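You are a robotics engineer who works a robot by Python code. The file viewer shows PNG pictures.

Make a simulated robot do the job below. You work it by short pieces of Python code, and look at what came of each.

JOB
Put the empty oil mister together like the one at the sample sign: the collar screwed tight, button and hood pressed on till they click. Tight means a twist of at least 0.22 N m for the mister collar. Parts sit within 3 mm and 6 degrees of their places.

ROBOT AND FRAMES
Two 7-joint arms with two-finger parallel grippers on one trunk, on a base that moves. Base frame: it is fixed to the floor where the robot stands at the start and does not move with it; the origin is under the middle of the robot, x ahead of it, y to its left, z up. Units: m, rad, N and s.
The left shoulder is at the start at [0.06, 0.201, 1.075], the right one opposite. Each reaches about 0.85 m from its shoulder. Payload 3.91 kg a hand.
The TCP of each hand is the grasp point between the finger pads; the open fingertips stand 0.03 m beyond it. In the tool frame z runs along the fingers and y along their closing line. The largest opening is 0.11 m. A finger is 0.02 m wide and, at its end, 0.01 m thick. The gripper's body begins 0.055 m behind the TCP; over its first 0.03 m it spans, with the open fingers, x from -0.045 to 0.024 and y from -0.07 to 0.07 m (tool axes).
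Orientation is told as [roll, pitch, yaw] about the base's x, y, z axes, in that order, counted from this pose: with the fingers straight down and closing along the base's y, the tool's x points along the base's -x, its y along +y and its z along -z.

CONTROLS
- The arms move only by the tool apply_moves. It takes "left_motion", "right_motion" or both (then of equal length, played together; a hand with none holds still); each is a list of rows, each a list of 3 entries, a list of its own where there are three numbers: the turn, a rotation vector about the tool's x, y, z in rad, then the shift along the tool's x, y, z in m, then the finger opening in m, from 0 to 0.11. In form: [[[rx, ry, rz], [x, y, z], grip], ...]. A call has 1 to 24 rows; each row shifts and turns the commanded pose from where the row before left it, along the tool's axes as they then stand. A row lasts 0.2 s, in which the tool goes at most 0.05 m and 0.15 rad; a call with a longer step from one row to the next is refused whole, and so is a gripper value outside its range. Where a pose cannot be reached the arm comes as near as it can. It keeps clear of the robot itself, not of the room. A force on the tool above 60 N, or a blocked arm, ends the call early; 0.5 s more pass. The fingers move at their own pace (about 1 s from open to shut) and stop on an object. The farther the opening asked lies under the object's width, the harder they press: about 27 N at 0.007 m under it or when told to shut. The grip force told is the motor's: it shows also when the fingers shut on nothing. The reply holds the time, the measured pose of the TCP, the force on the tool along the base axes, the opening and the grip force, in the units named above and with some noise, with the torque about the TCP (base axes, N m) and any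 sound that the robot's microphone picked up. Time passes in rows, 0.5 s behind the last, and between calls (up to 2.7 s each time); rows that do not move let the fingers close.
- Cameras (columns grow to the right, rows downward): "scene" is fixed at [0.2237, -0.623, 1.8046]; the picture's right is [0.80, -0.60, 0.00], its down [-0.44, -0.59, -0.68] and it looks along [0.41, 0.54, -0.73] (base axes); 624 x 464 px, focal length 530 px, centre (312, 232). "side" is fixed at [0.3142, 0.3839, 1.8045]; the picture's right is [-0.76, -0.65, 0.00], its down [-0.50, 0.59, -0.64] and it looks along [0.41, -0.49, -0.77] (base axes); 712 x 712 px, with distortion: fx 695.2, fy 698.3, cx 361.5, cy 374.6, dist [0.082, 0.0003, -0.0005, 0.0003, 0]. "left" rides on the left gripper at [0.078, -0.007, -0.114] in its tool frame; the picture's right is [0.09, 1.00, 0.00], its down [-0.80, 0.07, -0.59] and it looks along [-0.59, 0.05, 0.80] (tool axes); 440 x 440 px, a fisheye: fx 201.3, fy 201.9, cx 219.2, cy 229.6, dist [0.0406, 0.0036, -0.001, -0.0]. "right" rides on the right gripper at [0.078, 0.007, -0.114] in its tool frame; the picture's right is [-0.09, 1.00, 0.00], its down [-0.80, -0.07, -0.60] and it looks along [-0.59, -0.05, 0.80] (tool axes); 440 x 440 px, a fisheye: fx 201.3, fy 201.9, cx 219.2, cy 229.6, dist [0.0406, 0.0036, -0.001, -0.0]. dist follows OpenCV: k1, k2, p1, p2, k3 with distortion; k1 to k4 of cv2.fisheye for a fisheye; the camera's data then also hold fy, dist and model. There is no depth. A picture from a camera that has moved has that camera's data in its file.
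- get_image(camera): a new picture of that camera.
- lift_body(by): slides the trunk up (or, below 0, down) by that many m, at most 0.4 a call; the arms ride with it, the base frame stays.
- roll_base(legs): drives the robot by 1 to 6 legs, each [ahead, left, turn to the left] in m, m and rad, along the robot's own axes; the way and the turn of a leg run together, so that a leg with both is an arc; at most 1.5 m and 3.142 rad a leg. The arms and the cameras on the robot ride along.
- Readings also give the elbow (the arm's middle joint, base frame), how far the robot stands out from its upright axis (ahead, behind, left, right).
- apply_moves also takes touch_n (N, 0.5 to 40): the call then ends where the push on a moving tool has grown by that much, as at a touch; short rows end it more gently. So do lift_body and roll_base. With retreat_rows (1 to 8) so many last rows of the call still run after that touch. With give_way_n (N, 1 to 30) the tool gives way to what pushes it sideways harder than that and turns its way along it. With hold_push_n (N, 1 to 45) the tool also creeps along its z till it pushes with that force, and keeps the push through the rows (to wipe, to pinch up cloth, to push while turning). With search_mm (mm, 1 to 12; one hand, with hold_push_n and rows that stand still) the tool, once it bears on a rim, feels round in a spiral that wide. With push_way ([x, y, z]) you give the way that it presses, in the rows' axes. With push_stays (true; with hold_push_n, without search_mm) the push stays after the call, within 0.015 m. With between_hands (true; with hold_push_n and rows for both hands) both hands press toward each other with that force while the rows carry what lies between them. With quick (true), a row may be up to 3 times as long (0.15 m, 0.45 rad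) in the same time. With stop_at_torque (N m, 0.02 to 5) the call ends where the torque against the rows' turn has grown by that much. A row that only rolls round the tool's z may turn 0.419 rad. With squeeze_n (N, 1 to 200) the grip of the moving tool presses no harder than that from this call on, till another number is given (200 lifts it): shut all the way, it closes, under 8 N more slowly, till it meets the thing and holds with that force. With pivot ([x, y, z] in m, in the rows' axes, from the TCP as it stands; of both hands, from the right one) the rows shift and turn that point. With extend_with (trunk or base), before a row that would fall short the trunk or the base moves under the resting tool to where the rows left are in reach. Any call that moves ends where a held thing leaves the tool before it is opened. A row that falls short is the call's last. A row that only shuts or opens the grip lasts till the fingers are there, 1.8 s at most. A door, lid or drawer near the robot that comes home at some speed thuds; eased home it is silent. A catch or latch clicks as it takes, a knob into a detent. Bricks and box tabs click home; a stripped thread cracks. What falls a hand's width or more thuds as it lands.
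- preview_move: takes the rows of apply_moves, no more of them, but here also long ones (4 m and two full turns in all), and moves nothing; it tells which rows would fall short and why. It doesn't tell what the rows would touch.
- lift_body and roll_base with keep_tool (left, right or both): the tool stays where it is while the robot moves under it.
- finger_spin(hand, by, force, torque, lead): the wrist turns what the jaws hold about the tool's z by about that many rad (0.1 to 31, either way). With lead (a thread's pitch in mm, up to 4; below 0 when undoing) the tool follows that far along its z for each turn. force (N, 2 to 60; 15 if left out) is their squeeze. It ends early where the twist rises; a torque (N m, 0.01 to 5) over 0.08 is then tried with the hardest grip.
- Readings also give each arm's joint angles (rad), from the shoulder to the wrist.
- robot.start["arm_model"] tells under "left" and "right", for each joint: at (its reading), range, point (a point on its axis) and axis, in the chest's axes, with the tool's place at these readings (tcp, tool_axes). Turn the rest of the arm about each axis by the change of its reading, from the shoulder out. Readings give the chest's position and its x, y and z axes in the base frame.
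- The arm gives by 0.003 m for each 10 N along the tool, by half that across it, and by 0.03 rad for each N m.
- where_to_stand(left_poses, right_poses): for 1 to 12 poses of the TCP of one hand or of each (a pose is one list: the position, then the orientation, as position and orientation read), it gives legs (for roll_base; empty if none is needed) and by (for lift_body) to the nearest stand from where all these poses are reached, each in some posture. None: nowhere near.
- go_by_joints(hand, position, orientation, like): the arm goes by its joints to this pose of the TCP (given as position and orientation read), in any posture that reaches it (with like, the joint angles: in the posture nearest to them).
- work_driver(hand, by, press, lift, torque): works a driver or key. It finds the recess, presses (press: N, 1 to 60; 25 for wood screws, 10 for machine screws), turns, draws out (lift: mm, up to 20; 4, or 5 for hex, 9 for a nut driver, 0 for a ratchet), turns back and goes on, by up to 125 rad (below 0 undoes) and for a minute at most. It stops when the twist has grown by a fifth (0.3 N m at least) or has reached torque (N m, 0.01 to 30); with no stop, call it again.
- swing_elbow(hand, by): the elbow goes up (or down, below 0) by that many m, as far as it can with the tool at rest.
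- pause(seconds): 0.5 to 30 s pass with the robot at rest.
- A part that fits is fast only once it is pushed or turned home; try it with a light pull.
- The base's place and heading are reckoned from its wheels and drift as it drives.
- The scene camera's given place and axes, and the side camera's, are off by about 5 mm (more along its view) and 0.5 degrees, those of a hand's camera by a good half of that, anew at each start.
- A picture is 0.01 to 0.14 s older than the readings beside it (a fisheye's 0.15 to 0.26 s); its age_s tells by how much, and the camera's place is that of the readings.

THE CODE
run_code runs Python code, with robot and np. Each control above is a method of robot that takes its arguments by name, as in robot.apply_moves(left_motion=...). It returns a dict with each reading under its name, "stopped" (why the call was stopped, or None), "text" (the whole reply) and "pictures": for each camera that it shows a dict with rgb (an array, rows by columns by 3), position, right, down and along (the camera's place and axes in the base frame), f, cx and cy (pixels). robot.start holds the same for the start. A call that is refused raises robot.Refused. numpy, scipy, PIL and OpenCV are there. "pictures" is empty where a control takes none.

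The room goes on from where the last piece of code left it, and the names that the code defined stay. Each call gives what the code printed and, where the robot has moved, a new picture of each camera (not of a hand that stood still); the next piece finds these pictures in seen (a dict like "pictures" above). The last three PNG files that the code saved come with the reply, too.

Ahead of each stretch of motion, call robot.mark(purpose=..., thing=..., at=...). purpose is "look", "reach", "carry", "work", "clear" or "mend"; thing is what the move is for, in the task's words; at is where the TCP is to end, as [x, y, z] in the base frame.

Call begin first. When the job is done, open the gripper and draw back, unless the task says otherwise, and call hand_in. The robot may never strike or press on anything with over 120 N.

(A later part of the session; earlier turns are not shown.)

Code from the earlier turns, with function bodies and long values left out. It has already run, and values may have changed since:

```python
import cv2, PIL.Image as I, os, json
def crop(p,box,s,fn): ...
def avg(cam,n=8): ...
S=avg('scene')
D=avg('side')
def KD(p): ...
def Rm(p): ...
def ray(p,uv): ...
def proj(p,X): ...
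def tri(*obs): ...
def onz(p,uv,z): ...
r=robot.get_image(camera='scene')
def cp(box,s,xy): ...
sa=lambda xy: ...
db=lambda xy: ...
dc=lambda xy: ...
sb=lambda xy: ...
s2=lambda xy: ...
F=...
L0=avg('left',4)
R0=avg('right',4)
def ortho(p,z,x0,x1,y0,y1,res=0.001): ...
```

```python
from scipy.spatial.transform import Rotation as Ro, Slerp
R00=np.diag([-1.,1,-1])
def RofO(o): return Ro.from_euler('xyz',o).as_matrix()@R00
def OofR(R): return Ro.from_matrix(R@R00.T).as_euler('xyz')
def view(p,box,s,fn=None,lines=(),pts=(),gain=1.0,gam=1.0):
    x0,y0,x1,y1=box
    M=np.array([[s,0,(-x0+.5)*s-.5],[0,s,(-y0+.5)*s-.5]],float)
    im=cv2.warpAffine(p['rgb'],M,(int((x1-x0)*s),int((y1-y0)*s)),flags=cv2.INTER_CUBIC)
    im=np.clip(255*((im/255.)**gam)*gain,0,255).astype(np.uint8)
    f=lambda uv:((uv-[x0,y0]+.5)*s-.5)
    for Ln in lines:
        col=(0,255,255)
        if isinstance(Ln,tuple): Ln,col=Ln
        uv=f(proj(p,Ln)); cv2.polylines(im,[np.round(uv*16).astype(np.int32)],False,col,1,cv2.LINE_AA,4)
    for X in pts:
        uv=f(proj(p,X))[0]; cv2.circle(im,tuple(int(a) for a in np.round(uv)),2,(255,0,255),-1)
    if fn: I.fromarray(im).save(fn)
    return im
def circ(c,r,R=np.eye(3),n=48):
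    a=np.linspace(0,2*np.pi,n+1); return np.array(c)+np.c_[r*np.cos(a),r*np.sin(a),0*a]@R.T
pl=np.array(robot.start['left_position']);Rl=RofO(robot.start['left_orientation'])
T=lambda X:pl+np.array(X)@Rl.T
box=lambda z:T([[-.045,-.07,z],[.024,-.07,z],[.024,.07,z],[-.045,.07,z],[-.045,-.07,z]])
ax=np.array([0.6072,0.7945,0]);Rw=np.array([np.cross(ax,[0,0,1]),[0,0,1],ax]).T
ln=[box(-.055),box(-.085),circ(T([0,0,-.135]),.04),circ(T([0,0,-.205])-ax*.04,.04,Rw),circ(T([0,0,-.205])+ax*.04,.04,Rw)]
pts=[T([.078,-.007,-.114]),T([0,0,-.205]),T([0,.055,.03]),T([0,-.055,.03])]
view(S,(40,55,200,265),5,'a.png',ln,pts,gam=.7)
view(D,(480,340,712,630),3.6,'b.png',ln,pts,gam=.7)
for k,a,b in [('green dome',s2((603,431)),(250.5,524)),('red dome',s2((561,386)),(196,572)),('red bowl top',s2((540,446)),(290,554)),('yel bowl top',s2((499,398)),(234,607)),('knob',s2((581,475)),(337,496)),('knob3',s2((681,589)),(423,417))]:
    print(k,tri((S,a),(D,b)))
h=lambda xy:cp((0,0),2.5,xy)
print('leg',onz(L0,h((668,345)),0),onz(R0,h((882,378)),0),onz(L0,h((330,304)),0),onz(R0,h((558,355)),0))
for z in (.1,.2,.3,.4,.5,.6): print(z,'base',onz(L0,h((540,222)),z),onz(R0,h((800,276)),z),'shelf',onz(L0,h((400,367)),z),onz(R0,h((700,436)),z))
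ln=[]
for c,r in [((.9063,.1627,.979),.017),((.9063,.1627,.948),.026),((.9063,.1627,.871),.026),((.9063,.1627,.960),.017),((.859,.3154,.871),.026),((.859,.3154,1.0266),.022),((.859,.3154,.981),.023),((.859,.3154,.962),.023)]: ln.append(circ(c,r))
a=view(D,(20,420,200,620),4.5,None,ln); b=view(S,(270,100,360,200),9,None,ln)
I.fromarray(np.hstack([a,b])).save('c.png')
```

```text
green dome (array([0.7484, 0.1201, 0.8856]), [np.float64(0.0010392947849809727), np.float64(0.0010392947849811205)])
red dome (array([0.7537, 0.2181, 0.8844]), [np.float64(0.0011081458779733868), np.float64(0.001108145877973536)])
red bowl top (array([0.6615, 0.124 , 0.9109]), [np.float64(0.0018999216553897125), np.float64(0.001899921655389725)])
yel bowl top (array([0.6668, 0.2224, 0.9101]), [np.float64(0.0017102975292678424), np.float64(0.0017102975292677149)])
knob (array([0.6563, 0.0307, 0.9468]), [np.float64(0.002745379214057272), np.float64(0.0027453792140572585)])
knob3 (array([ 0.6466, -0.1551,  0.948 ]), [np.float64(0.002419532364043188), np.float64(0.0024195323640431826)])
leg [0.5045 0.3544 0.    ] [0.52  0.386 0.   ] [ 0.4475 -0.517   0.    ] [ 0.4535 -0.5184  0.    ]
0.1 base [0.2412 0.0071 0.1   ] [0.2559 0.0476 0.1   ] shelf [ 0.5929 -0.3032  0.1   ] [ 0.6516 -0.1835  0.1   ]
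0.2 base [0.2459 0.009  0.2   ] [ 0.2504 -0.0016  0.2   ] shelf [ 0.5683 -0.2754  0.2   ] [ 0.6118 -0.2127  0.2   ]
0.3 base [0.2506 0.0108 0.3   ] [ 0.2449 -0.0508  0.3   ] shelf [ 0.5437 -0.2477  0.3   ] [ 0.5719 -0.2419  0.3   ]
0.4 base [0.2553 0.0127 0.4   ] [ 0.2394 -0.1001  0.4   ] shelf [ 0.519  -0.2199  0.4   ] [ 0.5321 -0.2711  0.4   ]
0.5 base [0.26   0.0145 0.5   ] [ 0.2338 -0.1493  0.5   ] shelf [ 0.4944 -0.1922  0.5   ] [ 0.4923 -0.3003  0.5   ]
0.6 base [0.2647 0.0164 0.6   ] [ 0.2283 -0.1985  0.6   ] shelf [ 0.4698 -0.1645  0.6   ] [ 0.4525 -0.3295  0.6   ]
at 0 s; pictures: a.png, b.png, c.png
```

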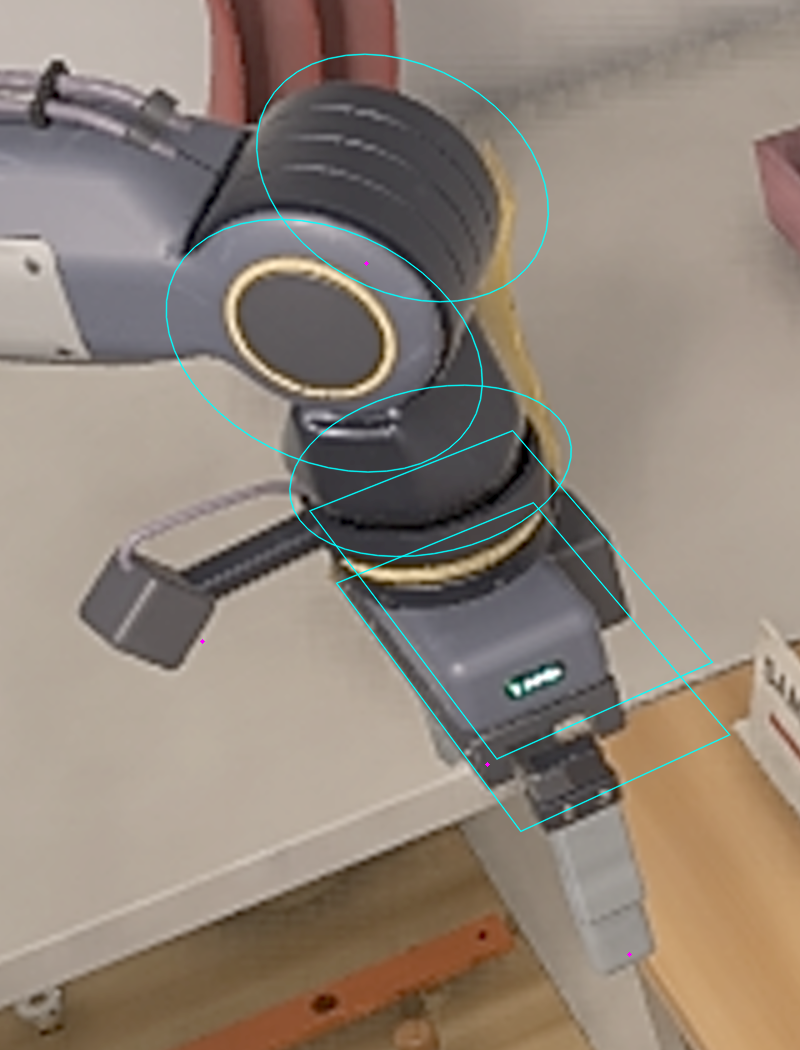

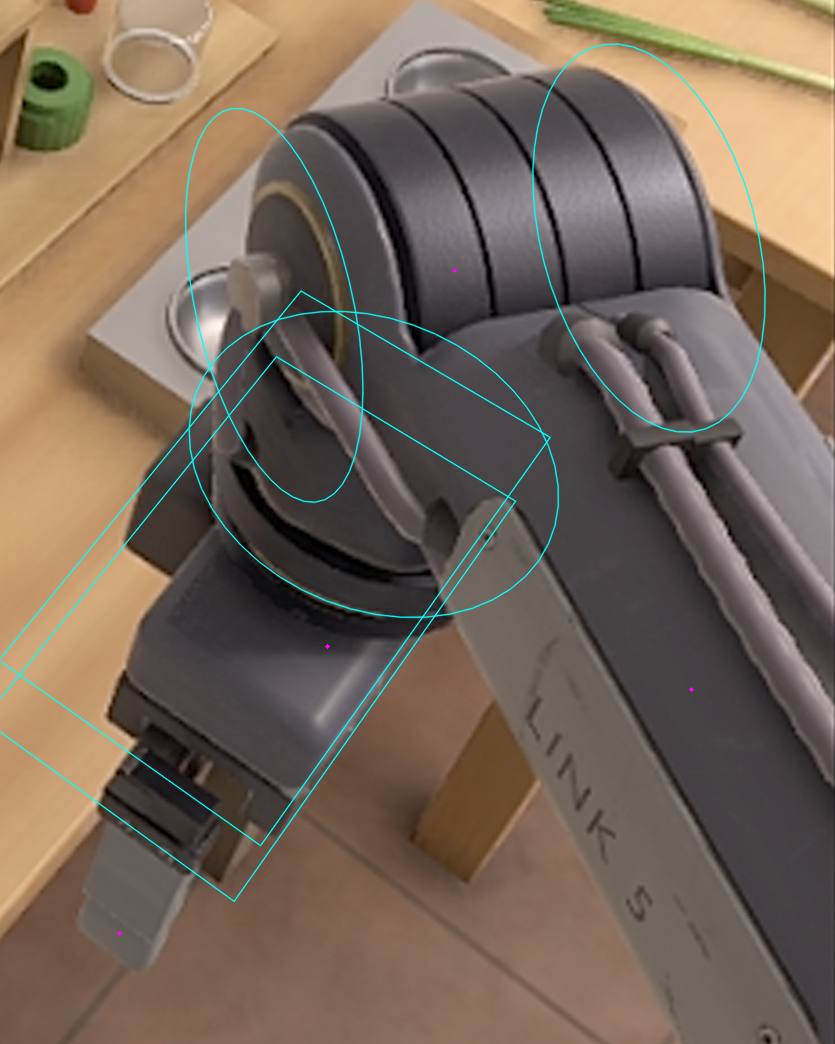

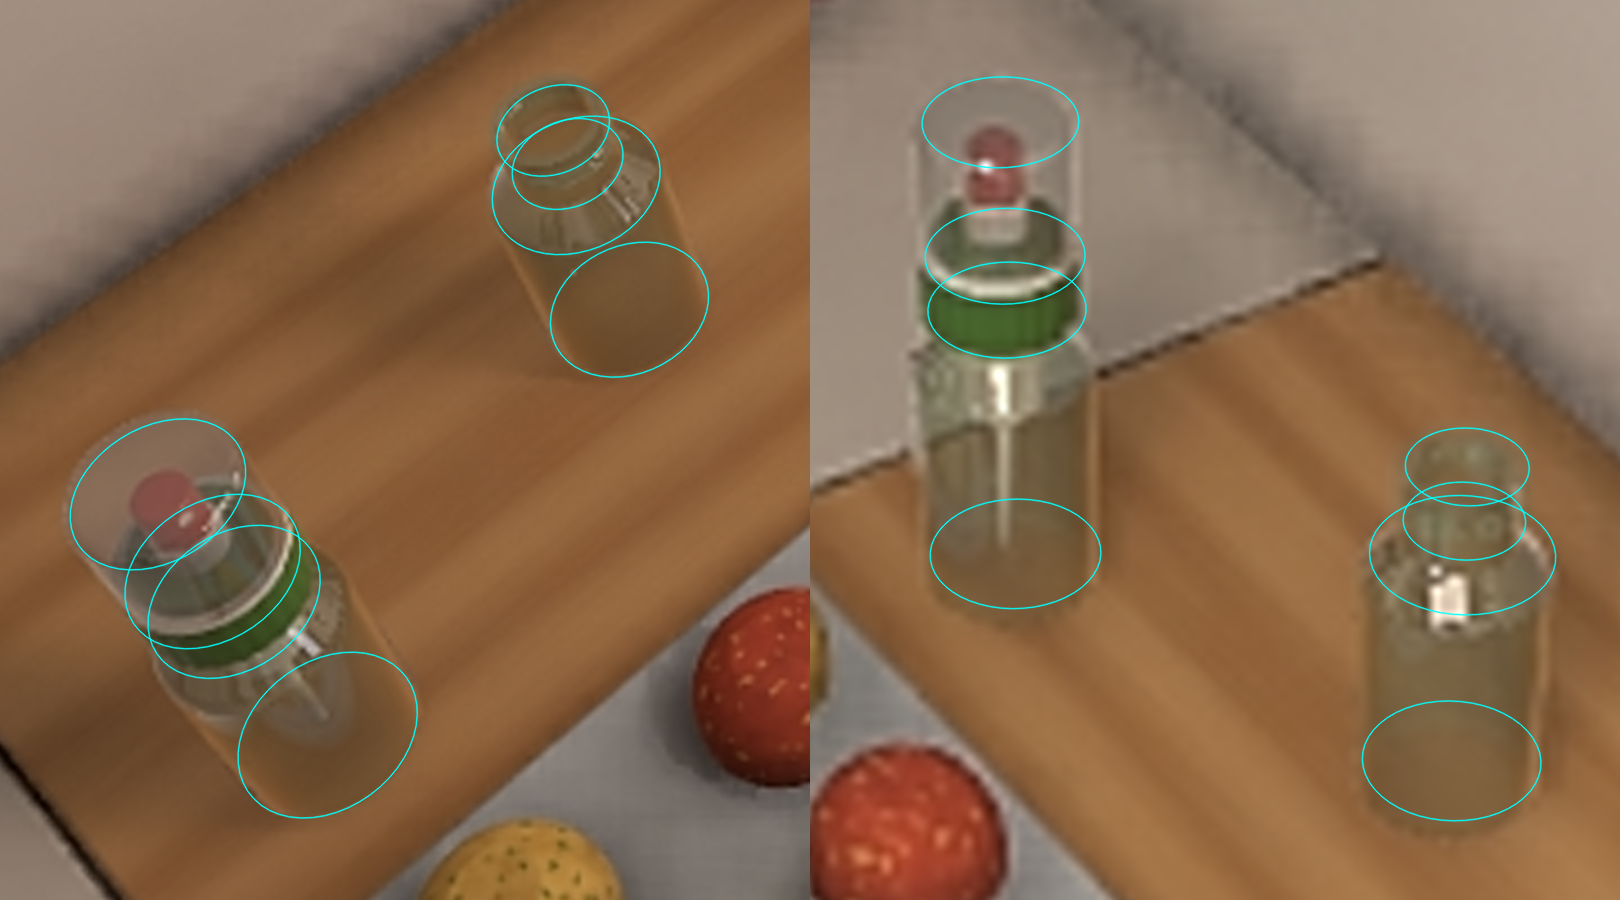

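```python
from scipy.optimize import least_squares
AM=robot.start['arm_model']
def fk(h,q,chest=np.array([0,0,1.0744]),CA=np.eye(3)):
    m=AM[h]; R=np.eye(3); t=np.zeros(3); pts=[]
    for i in range(7):
        p=np.array(m['point'][i]); a=np.array(m['axis'][i]); a=a/np.linalg.norm(a)
        pts.append(R@p+t)
        Ri=Ro.from_rotvec(a*(q[i]-m['at'][i])).as_matrix()
        t=t+R@(p-Ri@p); R=R@Ri
    return chest+CA@(R@np.array(m['tcp'])+t), CA@R@np.array(m['tool_axes']).T, chest+np.array(pts)@CA.T
def ik(h,p,R,q0,chest,w=1e-3):
    lo,hi=np.array(AM[h]['range']).T
    def f(q):
        a,B,_=fk(h,q,chest); return np.r_[a-p,.3*Ro.from_matrix(B@R.T).as_rotvec(),w*(q-q0)]
    s=least_squares(f,np.clip(q0,lo+1e-3,hi-1e-3),bounds=(lo,hi)); return s.x,np.linalg.norm(s.fun[:6])
def Rside(head,tilt):
    h,t=np.radians([head,tilt]); z=np.array([np.cos(h)*np.cos(t),np.sin(h)*np.cos(t),-np.sin(t)]); x=np.array([np.cos(h)*np.sin(t),np.sin(h)*np.sin(t),np.cos(t)])
    return np.array([x,np.cross(z,x),z]).T
rng=np.random.default_rng(0)
lo,hi=np.array(AM['left']['range']).T
ch=np.array([.10,0,1.0744])
for name,b,hd in [('pick',[.906,.163,.925],-5),('hold',[.53,-.08,.925],-65)]:
    R=Rside(hd,12); p=np.array(b)-.012*R[:,2]; out=[]
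    for i in range(60):
        q,e=ik('left',p,R,rng.uniform(lo,hi),ch)
        if e<1e-3: out.append((np.min(np.minimum(q-lo,hi-q)),q,fk('left',q,ch)[2][3]))
    print(name,OofR(R))
    for m,q,el in sorted(out,key=lambda a:a[2][2]): print(round(m,2),np.round(q,2),np.round(el,2))
```

```text
pick [0.     1.3614 3.0543]
0.0 [ 0.52  2.06  2.04  1.15  0.09 -0.59  0.49] [0.42 0.29 0.87]
0.0 [ 0.52  2.06  2.04  1.15  0.09 -0.59  0.49] [0.42 0.29 0.87]
0.0 [ 0.52  2.06  2.04  1.15  0.09 -0.59  0.49] [0.42 0.29 0.87]
0.0 [ 0.52  2.06  2.04  1.15  0.09 -0.59  0.49] [0.42 0.29 0.87]
0.0 [ 0.52  2.06  2.04  1.15  0.09 -0.59  0.49] [0.42 0.29 0.87]
0.08 [ 0.56  1.98  1.87  1.15  0.08 -0.58  0.67] [0.42 0.31 0.89]
0.0 [-0.46  2.06 -2.04  1.15 -0.01 -0.65 -1.3 ] [0.43 0.02 0.97]
0.0 [-0.46  2.06 -2.04  1.15 -0.01 -0.65 -1.3 ] [0.43 0.02 0.97]
0.44 [ 0.56  1.62  1.28  1.15  0.04 -0.56  1.39] [0.44 0.37 1.  ]
0.56 [ 0.51  1.49  1.05  1.15  0.02 -0.55  1.68] [0.45 0.37 1.04]
0.63 [ 0.46  1.43  0.91  1.15  0.01 -0.55  1.85] [0.46 0.36 1.07]
0.65 [ 0.45  1.41  0.87  1.15  0.   -0.55  1.89] [0.46 0.36 1.08]
0.65 [ 0.45  1.41  0.87  1.15  0.   -0.55  1.89] [0.46 0.36 1.08]
0.43 [-0.51  1.63 -1.29  1.15 -0.07 -0.63 -2.09] [0.45 0.04 1.11]
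0.55 [-0.46  1.51 -1.09  1.15 -0.08 -0.62 -2.32] [0.46 0.07 1.14]
0.58 [-0.43  1.47 -0.99  1.15 -0.08 -0.62 -2.42] [0.46 0.08 1.16]
0.53 [-0.42  1.45 -0.95  1.15 -0.08 -0.61 -2.47] [0.47 0.09 1.16]
0.37 [ 0.14  1.23  0.2   1.15 -0.06 -0.56  2.63] [0.47 0.28 1.17]
0.11 [ 0.    1.22 -0.06  1.15 -0.07 -0.57  2.89] [0.48 0.24 1.18]
0.0 [-0.06  1.23 -0.17  1.15 -0.08 -0.57  3.  ] [0.48 0.22 1.19]
0.01 [-0.21  1.27 -0.46  1.15 -0.09 -0.59 -2.99] [0.47 0.17 1.19]
0.0 [-0.2   1.27 -0.45  1.15 -0.09 -0.59 -3.  ] [0.47 0.18 1.19]
hold [0.     1.3614 2.0071]
0.23 [ 0.88  1.83  1.22  2.14 -2.51  0.45 -2.69] [0.37 0.41 0.91]
0.0 [ 0.8   1.65  1.11  2.14 -2.86  0.36 -2.2 ] [0.39 0.42 0.97]
0.0 [ 0.8   1.65  1.11  2.14 -2.86  0.36 -2.2 ] [0.39 0.42 0.97]
0.0 [ 0.8   1.65  1.11  2.14 -2.86  0.36 -2.2 ] [0.39 0.42 0.97]
0.42 [ 0.8   1.64  1.11  2.14  0.27 -0.36  0.95] [0.39 0.42 0.97]
0.51 [ 0.75  1.55  1.04  2.14  0.   -0.34  1.29] [0.41 0.42 1.  ]
0.51 [ 0.73  1.52  1.02  2.14 -0.09 -0.34  1.41] [0.41 0.42 1.01]
0.0 [-1.29  2.06 -1.36  2.14 -0.   -1.94 -1.85] [ 0.24 -0.12  1.02]
0.0 [ 0.69  1.45  0.96  2.14  2.86  0.36 -1.49] [0.42 0.42 1.04]
0.51 [ 0.67  1.43  0.94  2.14 -0.34 -0.37  1.74] [0.42 0.41 1.05]
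0.07 [-1.27  1.97 -1.31  2.14 -0.09 -1.94 -1.96] [ 0.25 -0.12  1.05]
0.51 [ 0.64  1.39  0.9   2.14 -0.44 -0.39  1.87] [0.43 0.41 1.06]
0.21 [ 0.62  1.37  0.88  2.14  2.65  0.4  -1.2 ] [0.43 0.41 1.07]
0.51 [ 0.62  1.37  0.88  2.14 -0.49 -0.4   1.94] [0.43 0.41 1.07]
0.38 [ 0.54  1.28  0.79  2.14  2.48  0.47 -0.95] [0.44 0.39 1.11]
0.51 [ 0.41  1.17  0.64  2.14  2.33  0.59 -0.69] [0.44 0.36 1.15]
0.36 [ 0.25  1.09  0.46  2.14 -0.88 -0.72  2.65] [0.45 0.33 1.2 ]
0.0 [ 2.1  -1.47  2.17  2.14 -0.54 -1.75 -2.55] [ 0.33 -0.06  1.21]
0.0 [ 2.11 -1.46  2.17  2.14 -0.54 -1.75 -2.55] [ 0.33 -0.06  1.21]
0.26 [-1.03  1.46 -0.97  2.14  2.6   1.75  0.59] [ 0.33 -0.06  1.21]
0.08 [ 2.17 -1.37  2.25  2.14  2.53  1.68  0.49] [ 0.35 -0.03  1.23]
0.19 [ 0.07  1.03  0.26  2.14 -0.91 -0.87  2.81] [0.45 0.28 1.23]
0.51 [ 0.07  1.03  0.26  2.14  2.23  0.87 -0.33] [0.45 0.28 1.23]
0.51 [ 0.06  1.03  0.25  2.14  2.23  0.87 -0.33] [0.45 0.28 1.23]
0.51 [ 0.02  1.02  0.21  2.14  2.23  0.91 -0.29] [0.45 0.27 1.24]
0.51 [-0.    1.01  0.18  2.14  2.23  0.92 -0.28] [0.45 0.26 1.24]
0.01 [ 2.24 -1.3   2.34  2.14 -0.67 -1.61 -2.74] [ 0.36 -0.    1.25]
0.0 [ 2.25 -1.29  2.34  2.14  2.47  1.61  0.39] [ 0.36 -0.    1.25]
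0.51 [-0.06  1.01  0.12  2.14  2.23  0.97 -0.24] [0.44 0.25 1.25]
0.51 [-0.06  1.    0.12  2.14  2.23  0.97 -0.24] [0.44 0.25 1.25]
0.51 [-0.11  1.    0.06  2.14  2.23  1.   -0.2 ] [0.44 0.23 1.26]
0.17 [-0.82  1.23 -0.72  2.14 -0.72 -1.54 -2.83] [0.38 0.02 1.26]
0.16 [-0.81  1.22 -0.7   2.14 -0.72 -1.54 -2.84] [0.38 0.03 1.26]
0.0 [-0.21  1.   -0.04  2.14 -0.9  -1.07  3.  ] [0.44 0.21 1.27]
0.51 [-0.25  1.   -0.09  2.14  2.25  1.1  -0.11] [0.43 0.2  1.27]
0.08 [-0.72  1.15 -0.6   2.14 -0.77 -1.46 -2.92] [0.39 0.06 1.27]
0.0 [-0.62  1.1  -0.49  2.14 -0.81 -1.38 -3.  ] [0.4  0.09 1.28]
0.0 [-0.62  1.1  -0.49  2.14 -0.81 -1.38 -3.  ] [0.4  0.09 1.28]
0.0 [-0.62  1.1  -0.49  2.14 -0.81 -1.38 -3.  ] [0.4  0.09 1.28]
0.0 [-0.62  1.1  -0.49  2.14 -0.81 -1.38 -3.  ] [0.4  0.09 1.28]
0.51 [-0.46  1.04 -0.32  2.14  2.28  1.25  0.02] [0.42 0.14 1.28]
0.51 [-0.54  1.07 -0.4   2.14  2.31  1.31  0.08] [0.41 0.12 1.28]
at 0 s; pictures: none, as the robot has not moved
```

```python
from scipy.interpolate import CubicSpline, PchipInterpolator
last=dict(robot.start); LOG=[]
def upd(r,show=True):
    global last
    last={**last,**r}; LOG.append({k:v for k,v in r.items() if k!='pictures'})
    if show: print(r['text'])
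    return r
def pose(h): return np.array(last[h+'_position']),RofO(last[h+'_orientation'])
def rows_from(p0,R0,Ps,Rs,gs):
    out=[]
    for p,R,g in zip(Ps,Rs,gs):
        out.append([Ro.from_matrix(R0.T@R).as_rotvec().tolist(),(R0.T@(p-p0)).tolist(),float(g)]); p0,R0=p,R
    return out
def rounded(pts,rad):
    pts=[np.array(p,float) for p in pts]; out=[pts[0]]
    rad=np.broadcast_to(rad,max(len(pts)-2,1))
    for i in range(1,len(pts)-1):
        a,b,c=pts[i-1:i+2]; la,lc=np.linalg.norm(a-b),np.linalg.norm(c-b)
        s=b+(a-b)/la*min(rad[i-1],la*(1 if i==1 else .5)); e=b+(c-b)/lc*min(rad[i-1],lc*(1 if i==len(pts)-2 else .5))
        for t in np.linspace(0,1,20): out.append((1-t)**2*s+2*t*(1-t)*b+t*t*e)
    out.append(pts[-1]); out=np.array(out); d=np.r_[0,np.cumsum(np.linalg.norm(np.diff(out,axis=0),axis=1)+1e-12)]
    return out,d
def ease(n,a=.3):
    t=(np.arange(n)+.5)/n; v=np.minimum(1,np.minimum(t,1-t)/a); v=np.sin(v*np.pi/2); return np.cumsum(v)/v.sum()
def plan(h,wps,R1,g,rad=.04,step=.04,rstep=.13,rspan=(0,1),nmin=3,g0=None,start=None):
    p0,R0=start or pose(h); pts,d=rounded([p0]+list(wps),rad)
    if R1 is None: R1=R0
    rv=Ro.from_matrix(R0.T@R1).as_rotvec()
    for n in range(nmin,60):
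        s=ease(n); u=np.clip((s-rspan[0])/(rspan[1]-rspan[0]),0,1)
        if np.max(np.diff(np.r_[0,s]))*d[-1]<=step and np.max(np.diff(np.r_[0,u]))*np.linalg.norm(rv)<=rstep: break
    Ps=np.array([np.interp(s*d[-1],d,pts[:,k]) for k in range(3)]).T
    Rs=[R0@Ro.from_rotvec(rv*a).as_matrix() for a in u]
    return rows_from(p0,R0,Ps,Rs,[g]*n)
def go(h,wps,R1,g,kw={},extra=0,show=True,**k):
    rows=plan(h,wps,R1,g,**k)+[[[0,0,0],[0,0,0],g]]*extra; assert len(rows)<=24,len(rows)
    return upd(robot.apply_moves(**{h+'_motion':rows},**kw),show)
Rdown=lambda yaw:RofO([0,0,np.radians(yaw)])
Rp=Rside(-5,12); pre=np.array([.80,.172,.99])
qpre,e=ik('left',pre,Rp,np.array([0.46,1.3,0.85,1.5,0.01,-0.55,1.85]),ch); print(qpre,e)
q0=np.array(last['left_joint angles'])
for s in np.linspace(0,1,11):
    p,R,pt=fk('left',q0+(qpre-q0)*s,ch); print(round(s,1),p,R[:,2],pt[3],pt[5])
q=np.array(last['right_joint angles'])
for p,y in [([.668,-.296,1.02],0),([.668,-.296,1.13],0),([.53,-.08,1.13],0),([.53,-.08,1.0],0),([.6435,-.353,.91],-95),([.669,-.427,.91],-15)]:
    q,e=ik('right',np.array(p),Rdown(y),q,ch); print(np.round(q,2),round(e,4),fk('right',q,ch)[2][3])
print(robot.preview_move(right_motion=[[[0,0,.5],[-.1,0,0],.11]]))
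```

```text
[ 0.5907  1.1416  0.9006  1.6412  0.1181 -0.7682  1.901 ] 1.854111980225174e-06
0.0 [0.4727 0.0382 1.1855] [ 0.0003 -0.0005 -1.    ] [0.2252 0.2278 1.4049] [0.4726 0.0383 1.3905]
0.1 [0.5134 0.0059 1.147 ] [ 0.0604 -0.1224 -0.9906] [0.256  0.2182 1.3978] [0.501  0.0311 1.3501]
0.2 [ 0.5516 -0.0217  1.1101] [ 0.1163 -0.2553 -0.9598] [0.2892 0.2155 1.386 ] [0.5278 0.0307 1.3068]
0.3 [ 0.5877 -0.0433  1.0772] [ 0.1781 -0.3902 -0.9034] [0.3229 0.2204 1.3695] [0.5512 0.0367 1.2624]
0.4 [ 0.6229 -0.0571  1.0506] [ 0.2566 -0.5127 -0.8193] [0.3548 0.2327 1.3482] [0.5703 0.048  1.2185]
0.5 [ 0.6584 -0.0603  1.0312] [ 0.3597 -0.6051 -0.7102] [0.383  0.252  1.3225] [0.5847 0.0638 1.1768]
0.6 [ 0.6948 -0.0497  1.0187] [ 0.4891 -0.6476 -0.5843] [0.4056 0.2775 1.2929] [0.5945 0.083  1.1384]
0.7 [ 0.731  -0.0223  1.0112] [ 0.637  -0.6222 -0.4551] [0.4211 0.3079 1.2598] [0.6004 0.1052 1.1045]
0.8 [0.764  0.0241 1.006 ] [ 0.7856 -0.5176 -0.3389] [0.4281 0.3416 1.2241] [0.603  0.1302 1.0755]
0.9 [0.789  0.0897 0.9999] [ 0.9082 -0.3338 -0.2524] [0.4258 0.3768 1.1866] [0.6028 0.1581 1.0517]
1.0 [0.8   0.172 0.99 ] [ 0.9744 -0.0853 -0.2079] [0.414  0.4116 1.148 ] [0.6002 0.1894 1.0327]
[ 0.11  0.68  0.06  1.19 -0.4   1.28  0.05] 0.0 [ 0.3695 -0.3117  1.3146]
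[ 0.04  0.62  0.07  0.94 -0.39  1.59  0.02] 0.0 [ 0.3561 -0.3011  1.3302]
[-0.35  0.4   0.2   1.53 -0.38  1.42  0.64] 0.0 [ 0.2828 -0.2643  1.3827]
[-0.29  0.54  0.15  1.77 -0.46  1.03  0.7 ] 0.0 [ 0.3252 -0.2532  1.3643]
[ 0.11  0.77 -0.25  1.34 -0.2   0.96  1.48] 0.0 [ 0.3924 -0.3076  1.2944]
[ 0.39  0.85  0.03  1.07 -0.39  1.12  0.04] 0.0 [ 0.3948 -0.3665  1.2509]
{'stopped': None, 'text': 'every row is in reach', 'every row is in reach': '', 'pictures': {}}
at 0 s; pictures: scene, side
```

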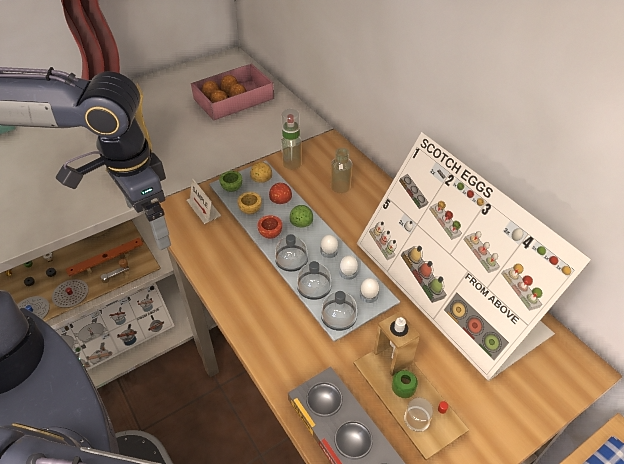

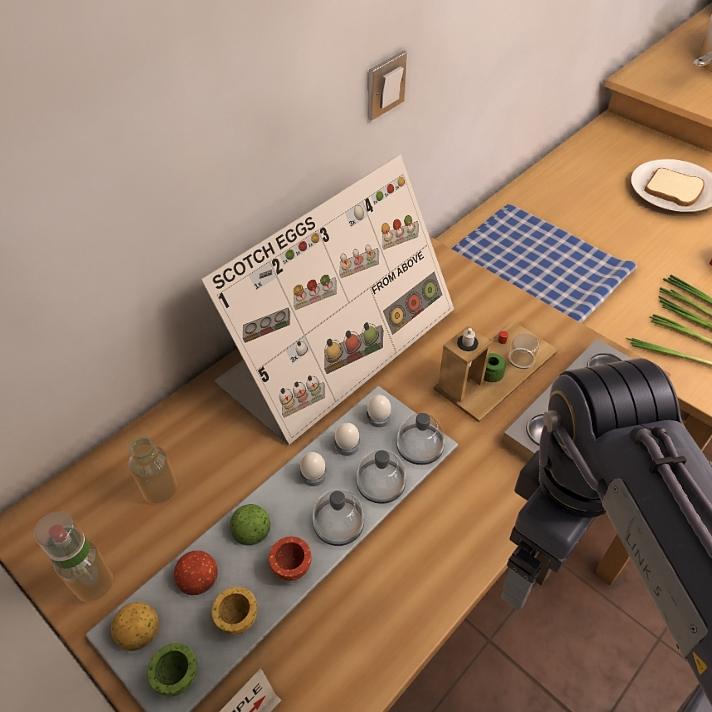

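```python
pre=np.array([.80,.172,1.015])
qpre,e=ik('left',pre,Rp,qpre,ch)
body=np.array([[0,.065,.03],[0,-.065,.03],[.1,0,-.12],[-.045,0,-.08],[0,.075,-.06],[0,-.075,-.06]])
low=[]
for s in np.linspace(0,1,41):
    p,R,pt=fk('left',q0+(qpre-q0)*s,ch); w=p+body@R.T; low.append(w[np.argmin(w[:,2])])
low=np.array(low); print(qpre,low[np.argmin(low[:,2])])
assert low[:,2].min()>.975
robot.mark(purpose='reach',thing='empty oil mister bottle',at=[.894,.164,.928])
r=upd(robot.roll_base(legs=[[.10,0,0]]))
```

```text
[ 0.5757  1.0809  0.9099  1.6482  0.1907 -0.7503  1.8796] [ 0.6587 -0.0715  0.9791]
t: 1.5
left_position: [0.4773, 0.0363, 1.1858]
left_orientation: [0.002, 0.004, 0.001]
left_force: [-0.1, 0.3, 0.5]
left_moment: [0.0, -0.01, 0.0]
left_opening: 0.1102
left_grasp_force: 0.1
left_joint angles: [-0.93, 0.34, -0.312, 1.503, -0.18, 1.525, 0.651]
left_elbow: [0.2305, 0.2279, 1.4046]
right_position: [0.3698, -0.5264, 1.1385]
right_orientation: [0.002, 0.005, 0.0]
right_force: [-0.6, 0.4, 0.7]
right_moment: [-0.01, 0.01, 0.02]
right_opening: 0.1099
right_grasp_force: 0.0
right_joint angles: [0.846, -0.042, 0.049, 1.525, -0.243, 1.408, -0.787]
right_elbow: [0.1534, -0.3087, 1.3924]
trunk travel left (down, up): [-0.519, 0.071]
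robot x, y, heading: [0.1018, 0.0033, -0.001]
stands out: [0.43, 0.287, 0.297, 0.597]
chest position: [0.1056, -0.0009, 1.0743]
chest axes: [[1.0, -0.0005, -0.0016], [0.0005, 1.0, 0.001], [0.0016, -0.001, 1.0]]
at 2 s; pictures: scene, right, left, side
```

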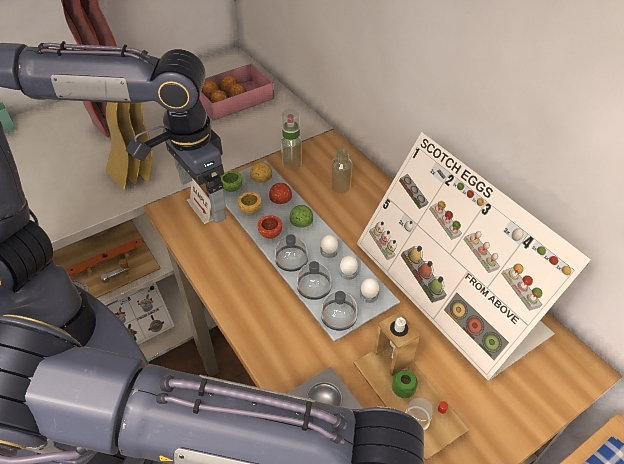

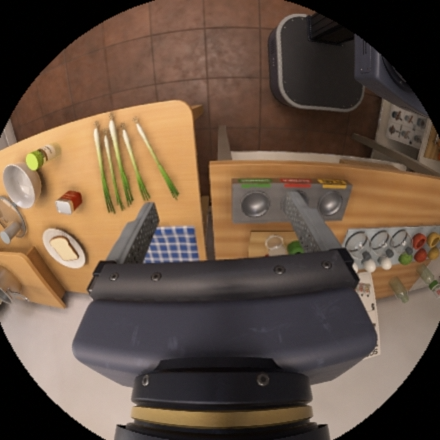

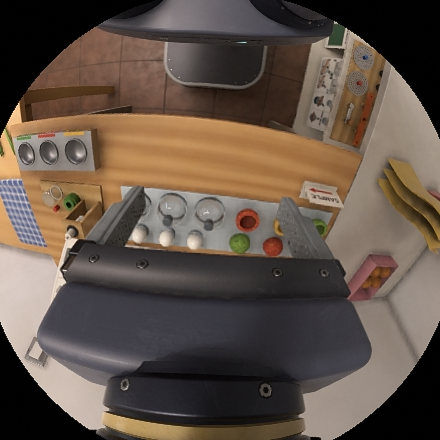

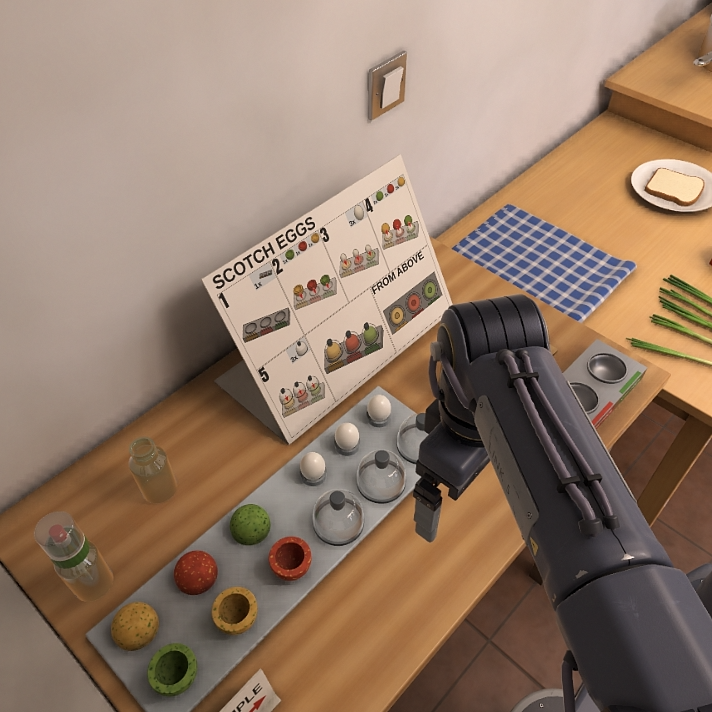

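```python
def snap(h,n=4):
    q=avg(h,n)
    if h in('left','right'): q['tcp'],q['Rt']=pose(h); q['open']=last[h+'_opening']
    return q
L1=snap('left');R1=snap('right');S1=snap('scene');D1=snap('side')
r=upd(robot.go_by_joints(hand='left',position=pre.tolist(),orientation=OofR(Rp).tolist(),like=qpre.tolist()))
L2=snap('left');S2=snap('scene');D2=snap('side')
def bottle(c,z0=.871): return [circ([c[0],c[1],z0+z],r) for z,r in[(0,.026),(.077,.026),(.089,.017),(.108,.017)]]
view(L2,(120,90,400,290),4,'a.png',bottle((.9063,.1627))+bottle((.859,.3154)))
```

```text
t: 5.6
left_position: [0.8017, 0.1725, 1.0143]
left_orientation: [0.009, 1.363, 3.065]
left_force: [0.1, -0.4, -0.7]
left_moment: [0.0, 0.0, 0.0]
left_opening: 0.1102
left_grasp_force: 0.1
left_joint angles: [0.581, 1.073, 0.911, 1.667, 0.187, -0.761, 1.892]
left_elbow: [0.4107, 0.4089, 1.1701]
right_position: [0.3696, -0.5262, 1.1397]
right_orientation: [0.002, 0.003, -0.001]
right_force: [-0.1, -0.2, 0.4]
right_moment: [-0.02, -0.01, -0.02]
right_opening: 0.1099
right_grasp_force: 0.1
right_joint angles: [0.848, -0.044, 0.047, 1.527, -0.243, 1.407, -0.791]
right_elbow: [0.1503, -0.3042, 1.3947]
trunk travel left (down, up): [-0.519, 0.071]
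robot x, y, heading: [0.1016, 0.0033, -0.001]
stands out: [0.735, 0.287, 0.49, 0.596]
chest position: [0.1037, 0.0002, 1.0748]
chest axes: [[1.0, -0.0005, -0.0017], [0.0005, 1.0, 0.0003], [0.0017, -0.0003, 1.0]]
at 6 s; pictures: scene, left, side, a.png
```

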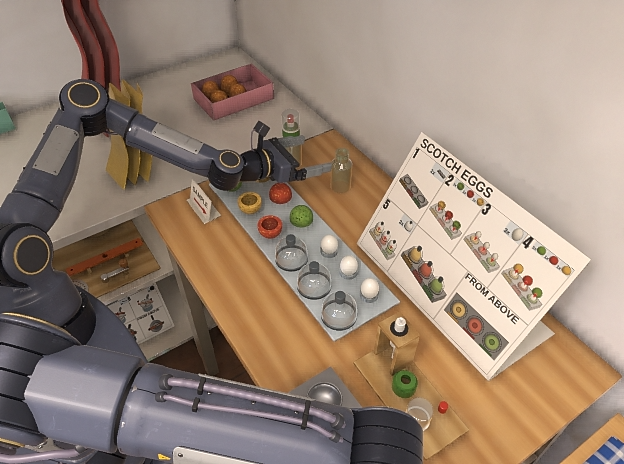

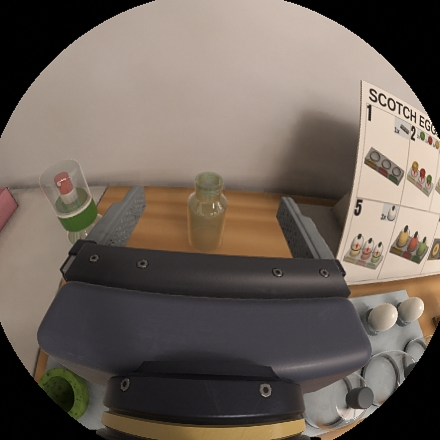

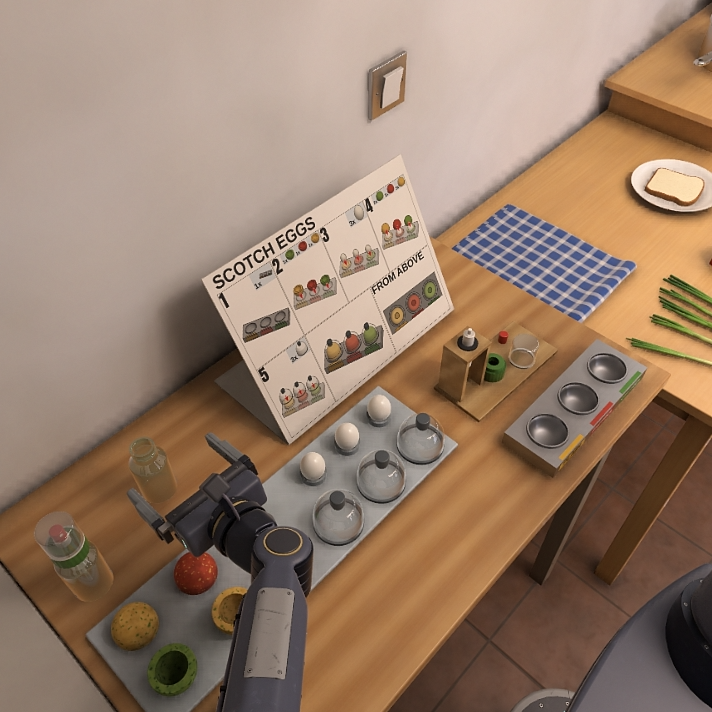

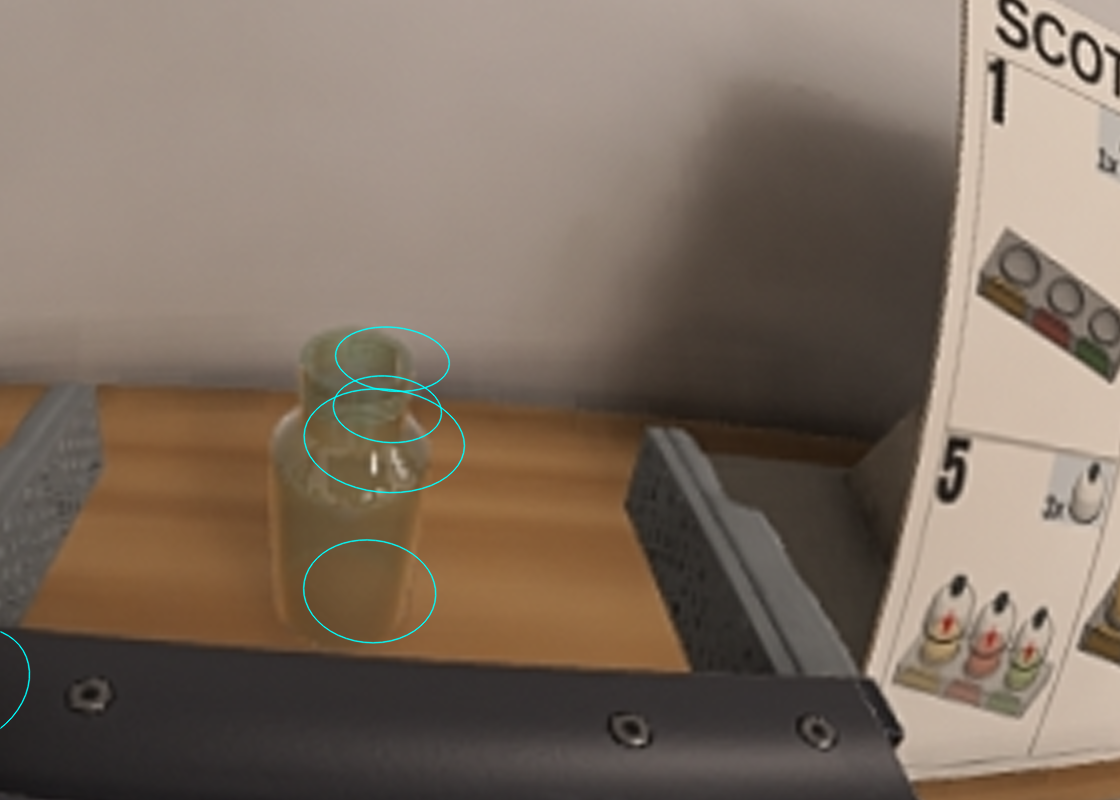

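```python
def toolcam(p):
    q=dict(p); R=p['Rt']
    q['position']=R.T@(p['position']-p['tcp'])
    for k in('right','down','along'): q[k]=R.T@p[k]
    return q
for p in (L1,L2,R1):
    t=toolcam(p); print(t['position'],t['right'],t['down'],t['along'])
def fingers(p,R,op):
    out=[]
    for s in(-1,1):
        y=s*op/2
        out.append(p+np.array([[.01,y,-.03],[.01,y,.03],[-.01,y,.03],[-.01,y,-.03]])@R.T)
        out.append(p+np.array([[.01,y,.03],[.01,y+s*.01,.03],[-.01,y+s*.01,.03],[-.01,y,.03]])@R.T)
    return out
fg=lambda p:fingers(p['tcp'],p['Rt'],p['open'])
a=view(L2,(80,170,350,290),5.5,None,fg(L2),gam=.7);b=view(R1,(90,170,360,290),5.5,None,fg(R1),gam=.7)
I.fromarray(np.vstack([a,b])).save('a.png')
a=view(D2,(110,420,270,550),6,None,fg(L2),gam=.7);b=view(S2,(270,140,360,205),12,None,fg(L2),gam=.7)
I.fromarray(np.hstack([a,b])).save('b.png')
view(L2,(30,150,120,250),10,'c.png')
```

```text
[ 0.0776 -0.0082 -0.1117] [ 0.0852  0.9964 -0.0012] [-0.8004  0.0677 -0.5957] [-0.5935  0.0518  0.8032]
[ 0.0785 -0.0054 -0.1151] [0.0879 0.9961 0.0001] [-0.8009  0.0707 -0.5947] [-0.5923  0.0521  0.8041]
[ 0.0771  0.0065 -0.1124] [-0.0873  0.9962 -0.0004] [-0.8    -0.0703 -0.5957] [-0.5935 -0.0516  0.8031]
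at 6 s; pictures: a.png, c.png
```

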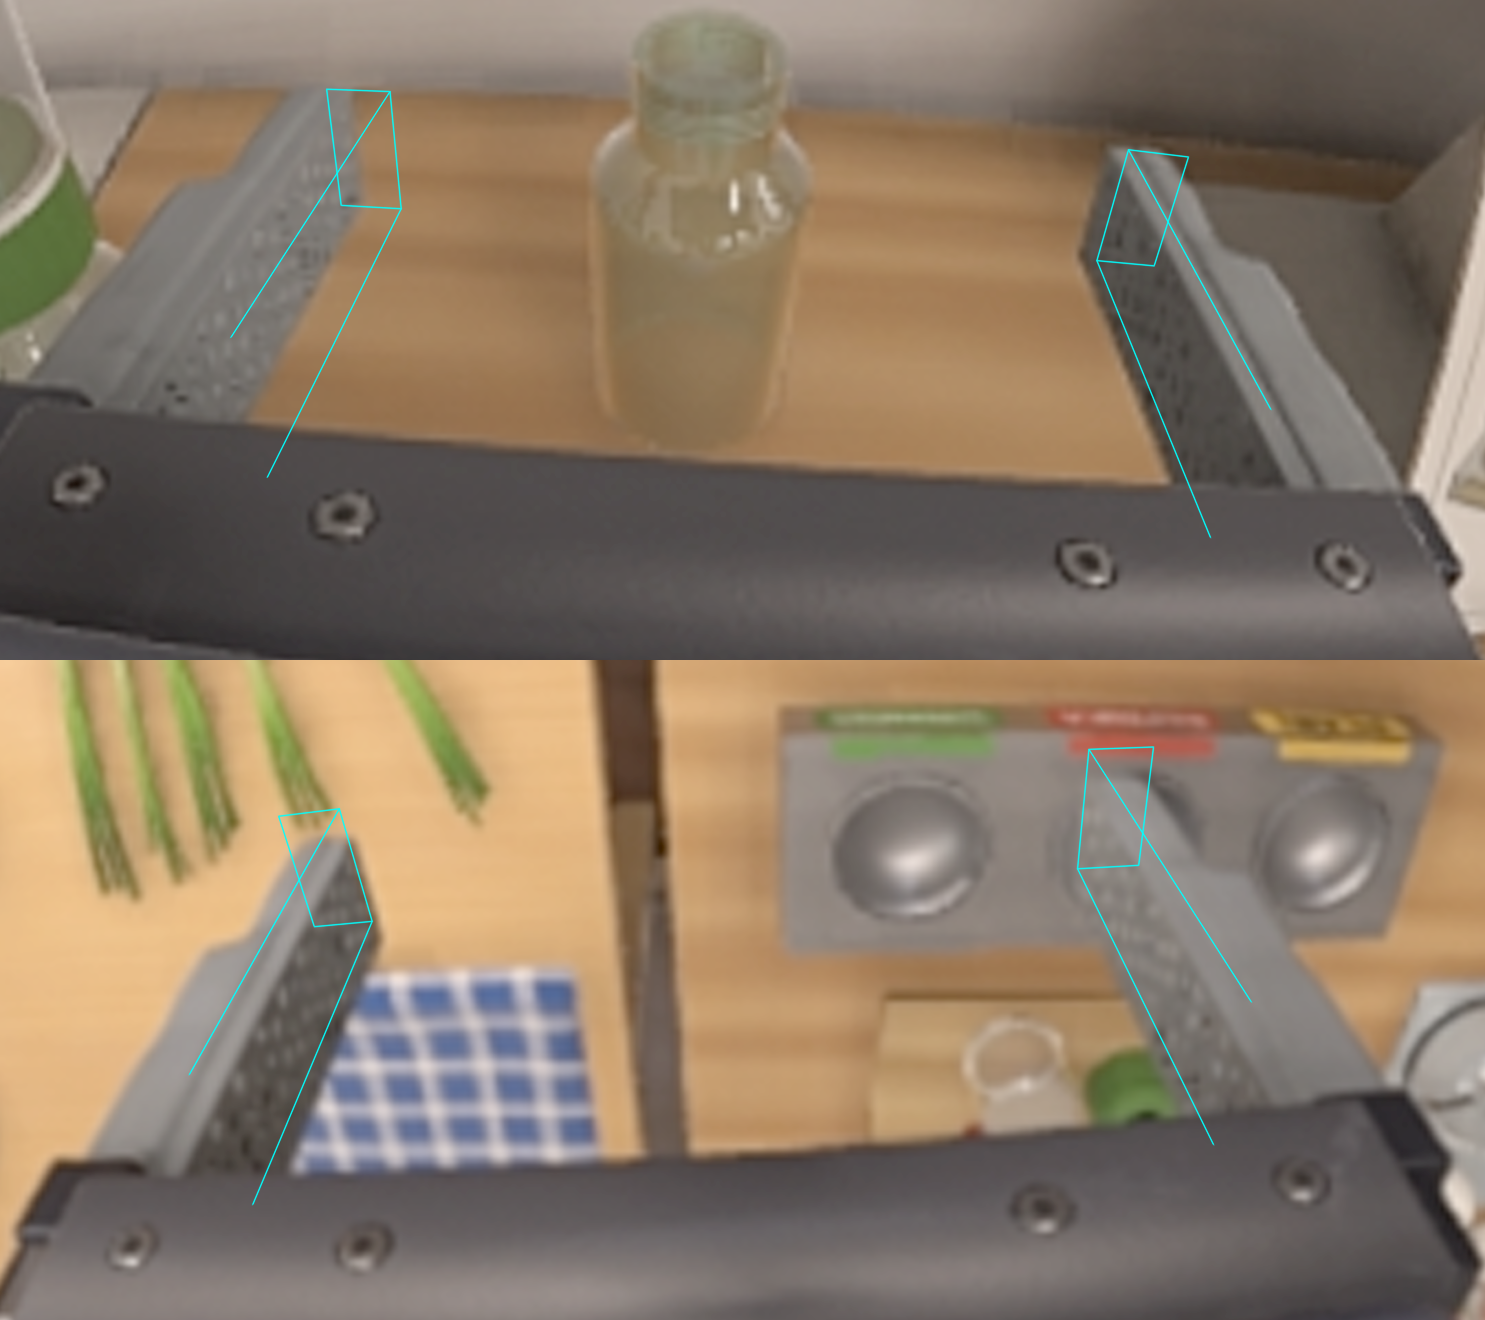

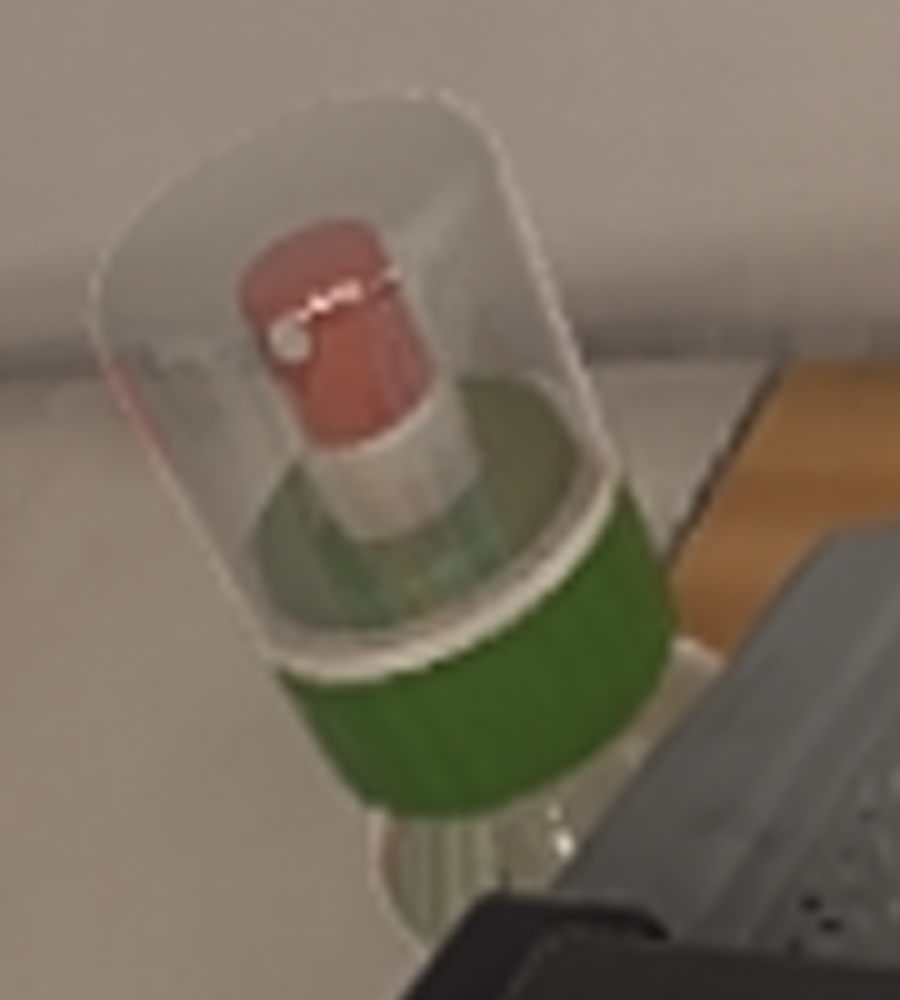

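```python
for i in range(5):
    p=robot.get_image(camera='left')['pictures']['left']; print(p['position'],p['along'])
def tiles(items,w=30,s=12,fn='a.png',cols=4,gam=.8):
    ims=[]
    for it in items:
        p,uv=it[:2]; x0,y0=int(round(uv[0]))-w//2,int(round(uv[1]))-w//2
        im=view(p,(x0,y0,x0+w,y0+w),s,None,gam=gam).astype(float)
        lo_,hi_=np.percentile(im,[.5,99.5]); im=np.clip((im-lo_)/(hi_-lo_)*255,0,255).astype(np.uint8)
        for k in range(w):
            if (x0+k)%5==0: c=int((k+.5)*s); cv2.line(im,(c,0),(c,8),(0,255,255),1); cv2.putText(im,str(x0+k),(c-12,20),0,.38,(0,255,255),1)
            if (y0+k)%5==0: c=int((k+.5)*s); cv2.line(im,(0,c),(8,c),(0,255,255),1); cv2.putText(im,str(y0+k),(10,c+4),0,.38,(0,255,255),1)
        for m in (it[2] if len(it)>2 else []):
            cv2.circle(im,(int((m[0]-x0+.5)*s),int((m[1]-y0+.5)*s)),2,(255,0,255),-1)
        im[-1]=0;im[:,-1]=0; ims.append(im)
    while len(ims)%cols: ims.append(0*ims[0])
    I.fromarray(np.vstack([np.hstack(ims[i:i+cols]) for i in range(0,len(ims),cols)])).save(fn)
la=lambda xy:cp((80,170),5.5,xy); ra=lambda xy:cp((90,170),5.5,(xy[0],xy[1]-660))
LF=[la((351,86)),la((364,204)),la((1110,147)),la((1079,256))]; RF=[ra((351,833)),ra((382,941)),ra((1092,772)),ra((1081,888))]
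LS=[la((79,484)),la((344,515)),la((1086,563)),la((1345,565))]; RS=[ra((131,1245)),ra((362,1245)),ra((1043,1208)),ra((1302,1181))]
it=[]
for p in(L0,L2): it+=[(p,(142,196),LF),(p,(281,206),LF)]
for p in(R0,R1): it+=[(p,(155,211),RF),(p,(290,200),RF)]
tiles(it,36,10,'a.png')
tiles([(L2,u,[u]) for u in LS]+[(R1,u,[u]) for u in RS],20,14,'b.png')
a=view(D2,(110,420,270,550),5,None,fg(L2),gam=.7);b=view(S2,(280,140,350,205),10,None,fg(L2),gam=.7)
c=view(D1,(370,430,530,560),5,None,fg(L1),gam=.7);d=view(S1,(170,165,240,230),10,None,fg(L1),gam=.7)
I.fromarray(np.vstack([np.hstack([a,b]),np.hstack([c,d])])).save('c.png')
```

```text
[0.7061 0.1863 1.1148] [ 0.6576 -0.11   -0.7453]
[0.7061 0.1863 1.1148] [ 0.6576 -0.11   -0.7453]
[0.7061 0.1863 1.1148] [ 0.6576 -0.11   -0.7453]
[0.7061 0.1863 1.1148] [ 0.6576 -0.11   -0.7453]
[0.7061 0.1863 1.1148] [ 0.6576 -0.11   -0.7453]
at 6 s; pictures: a.png, b.png, c.png
```

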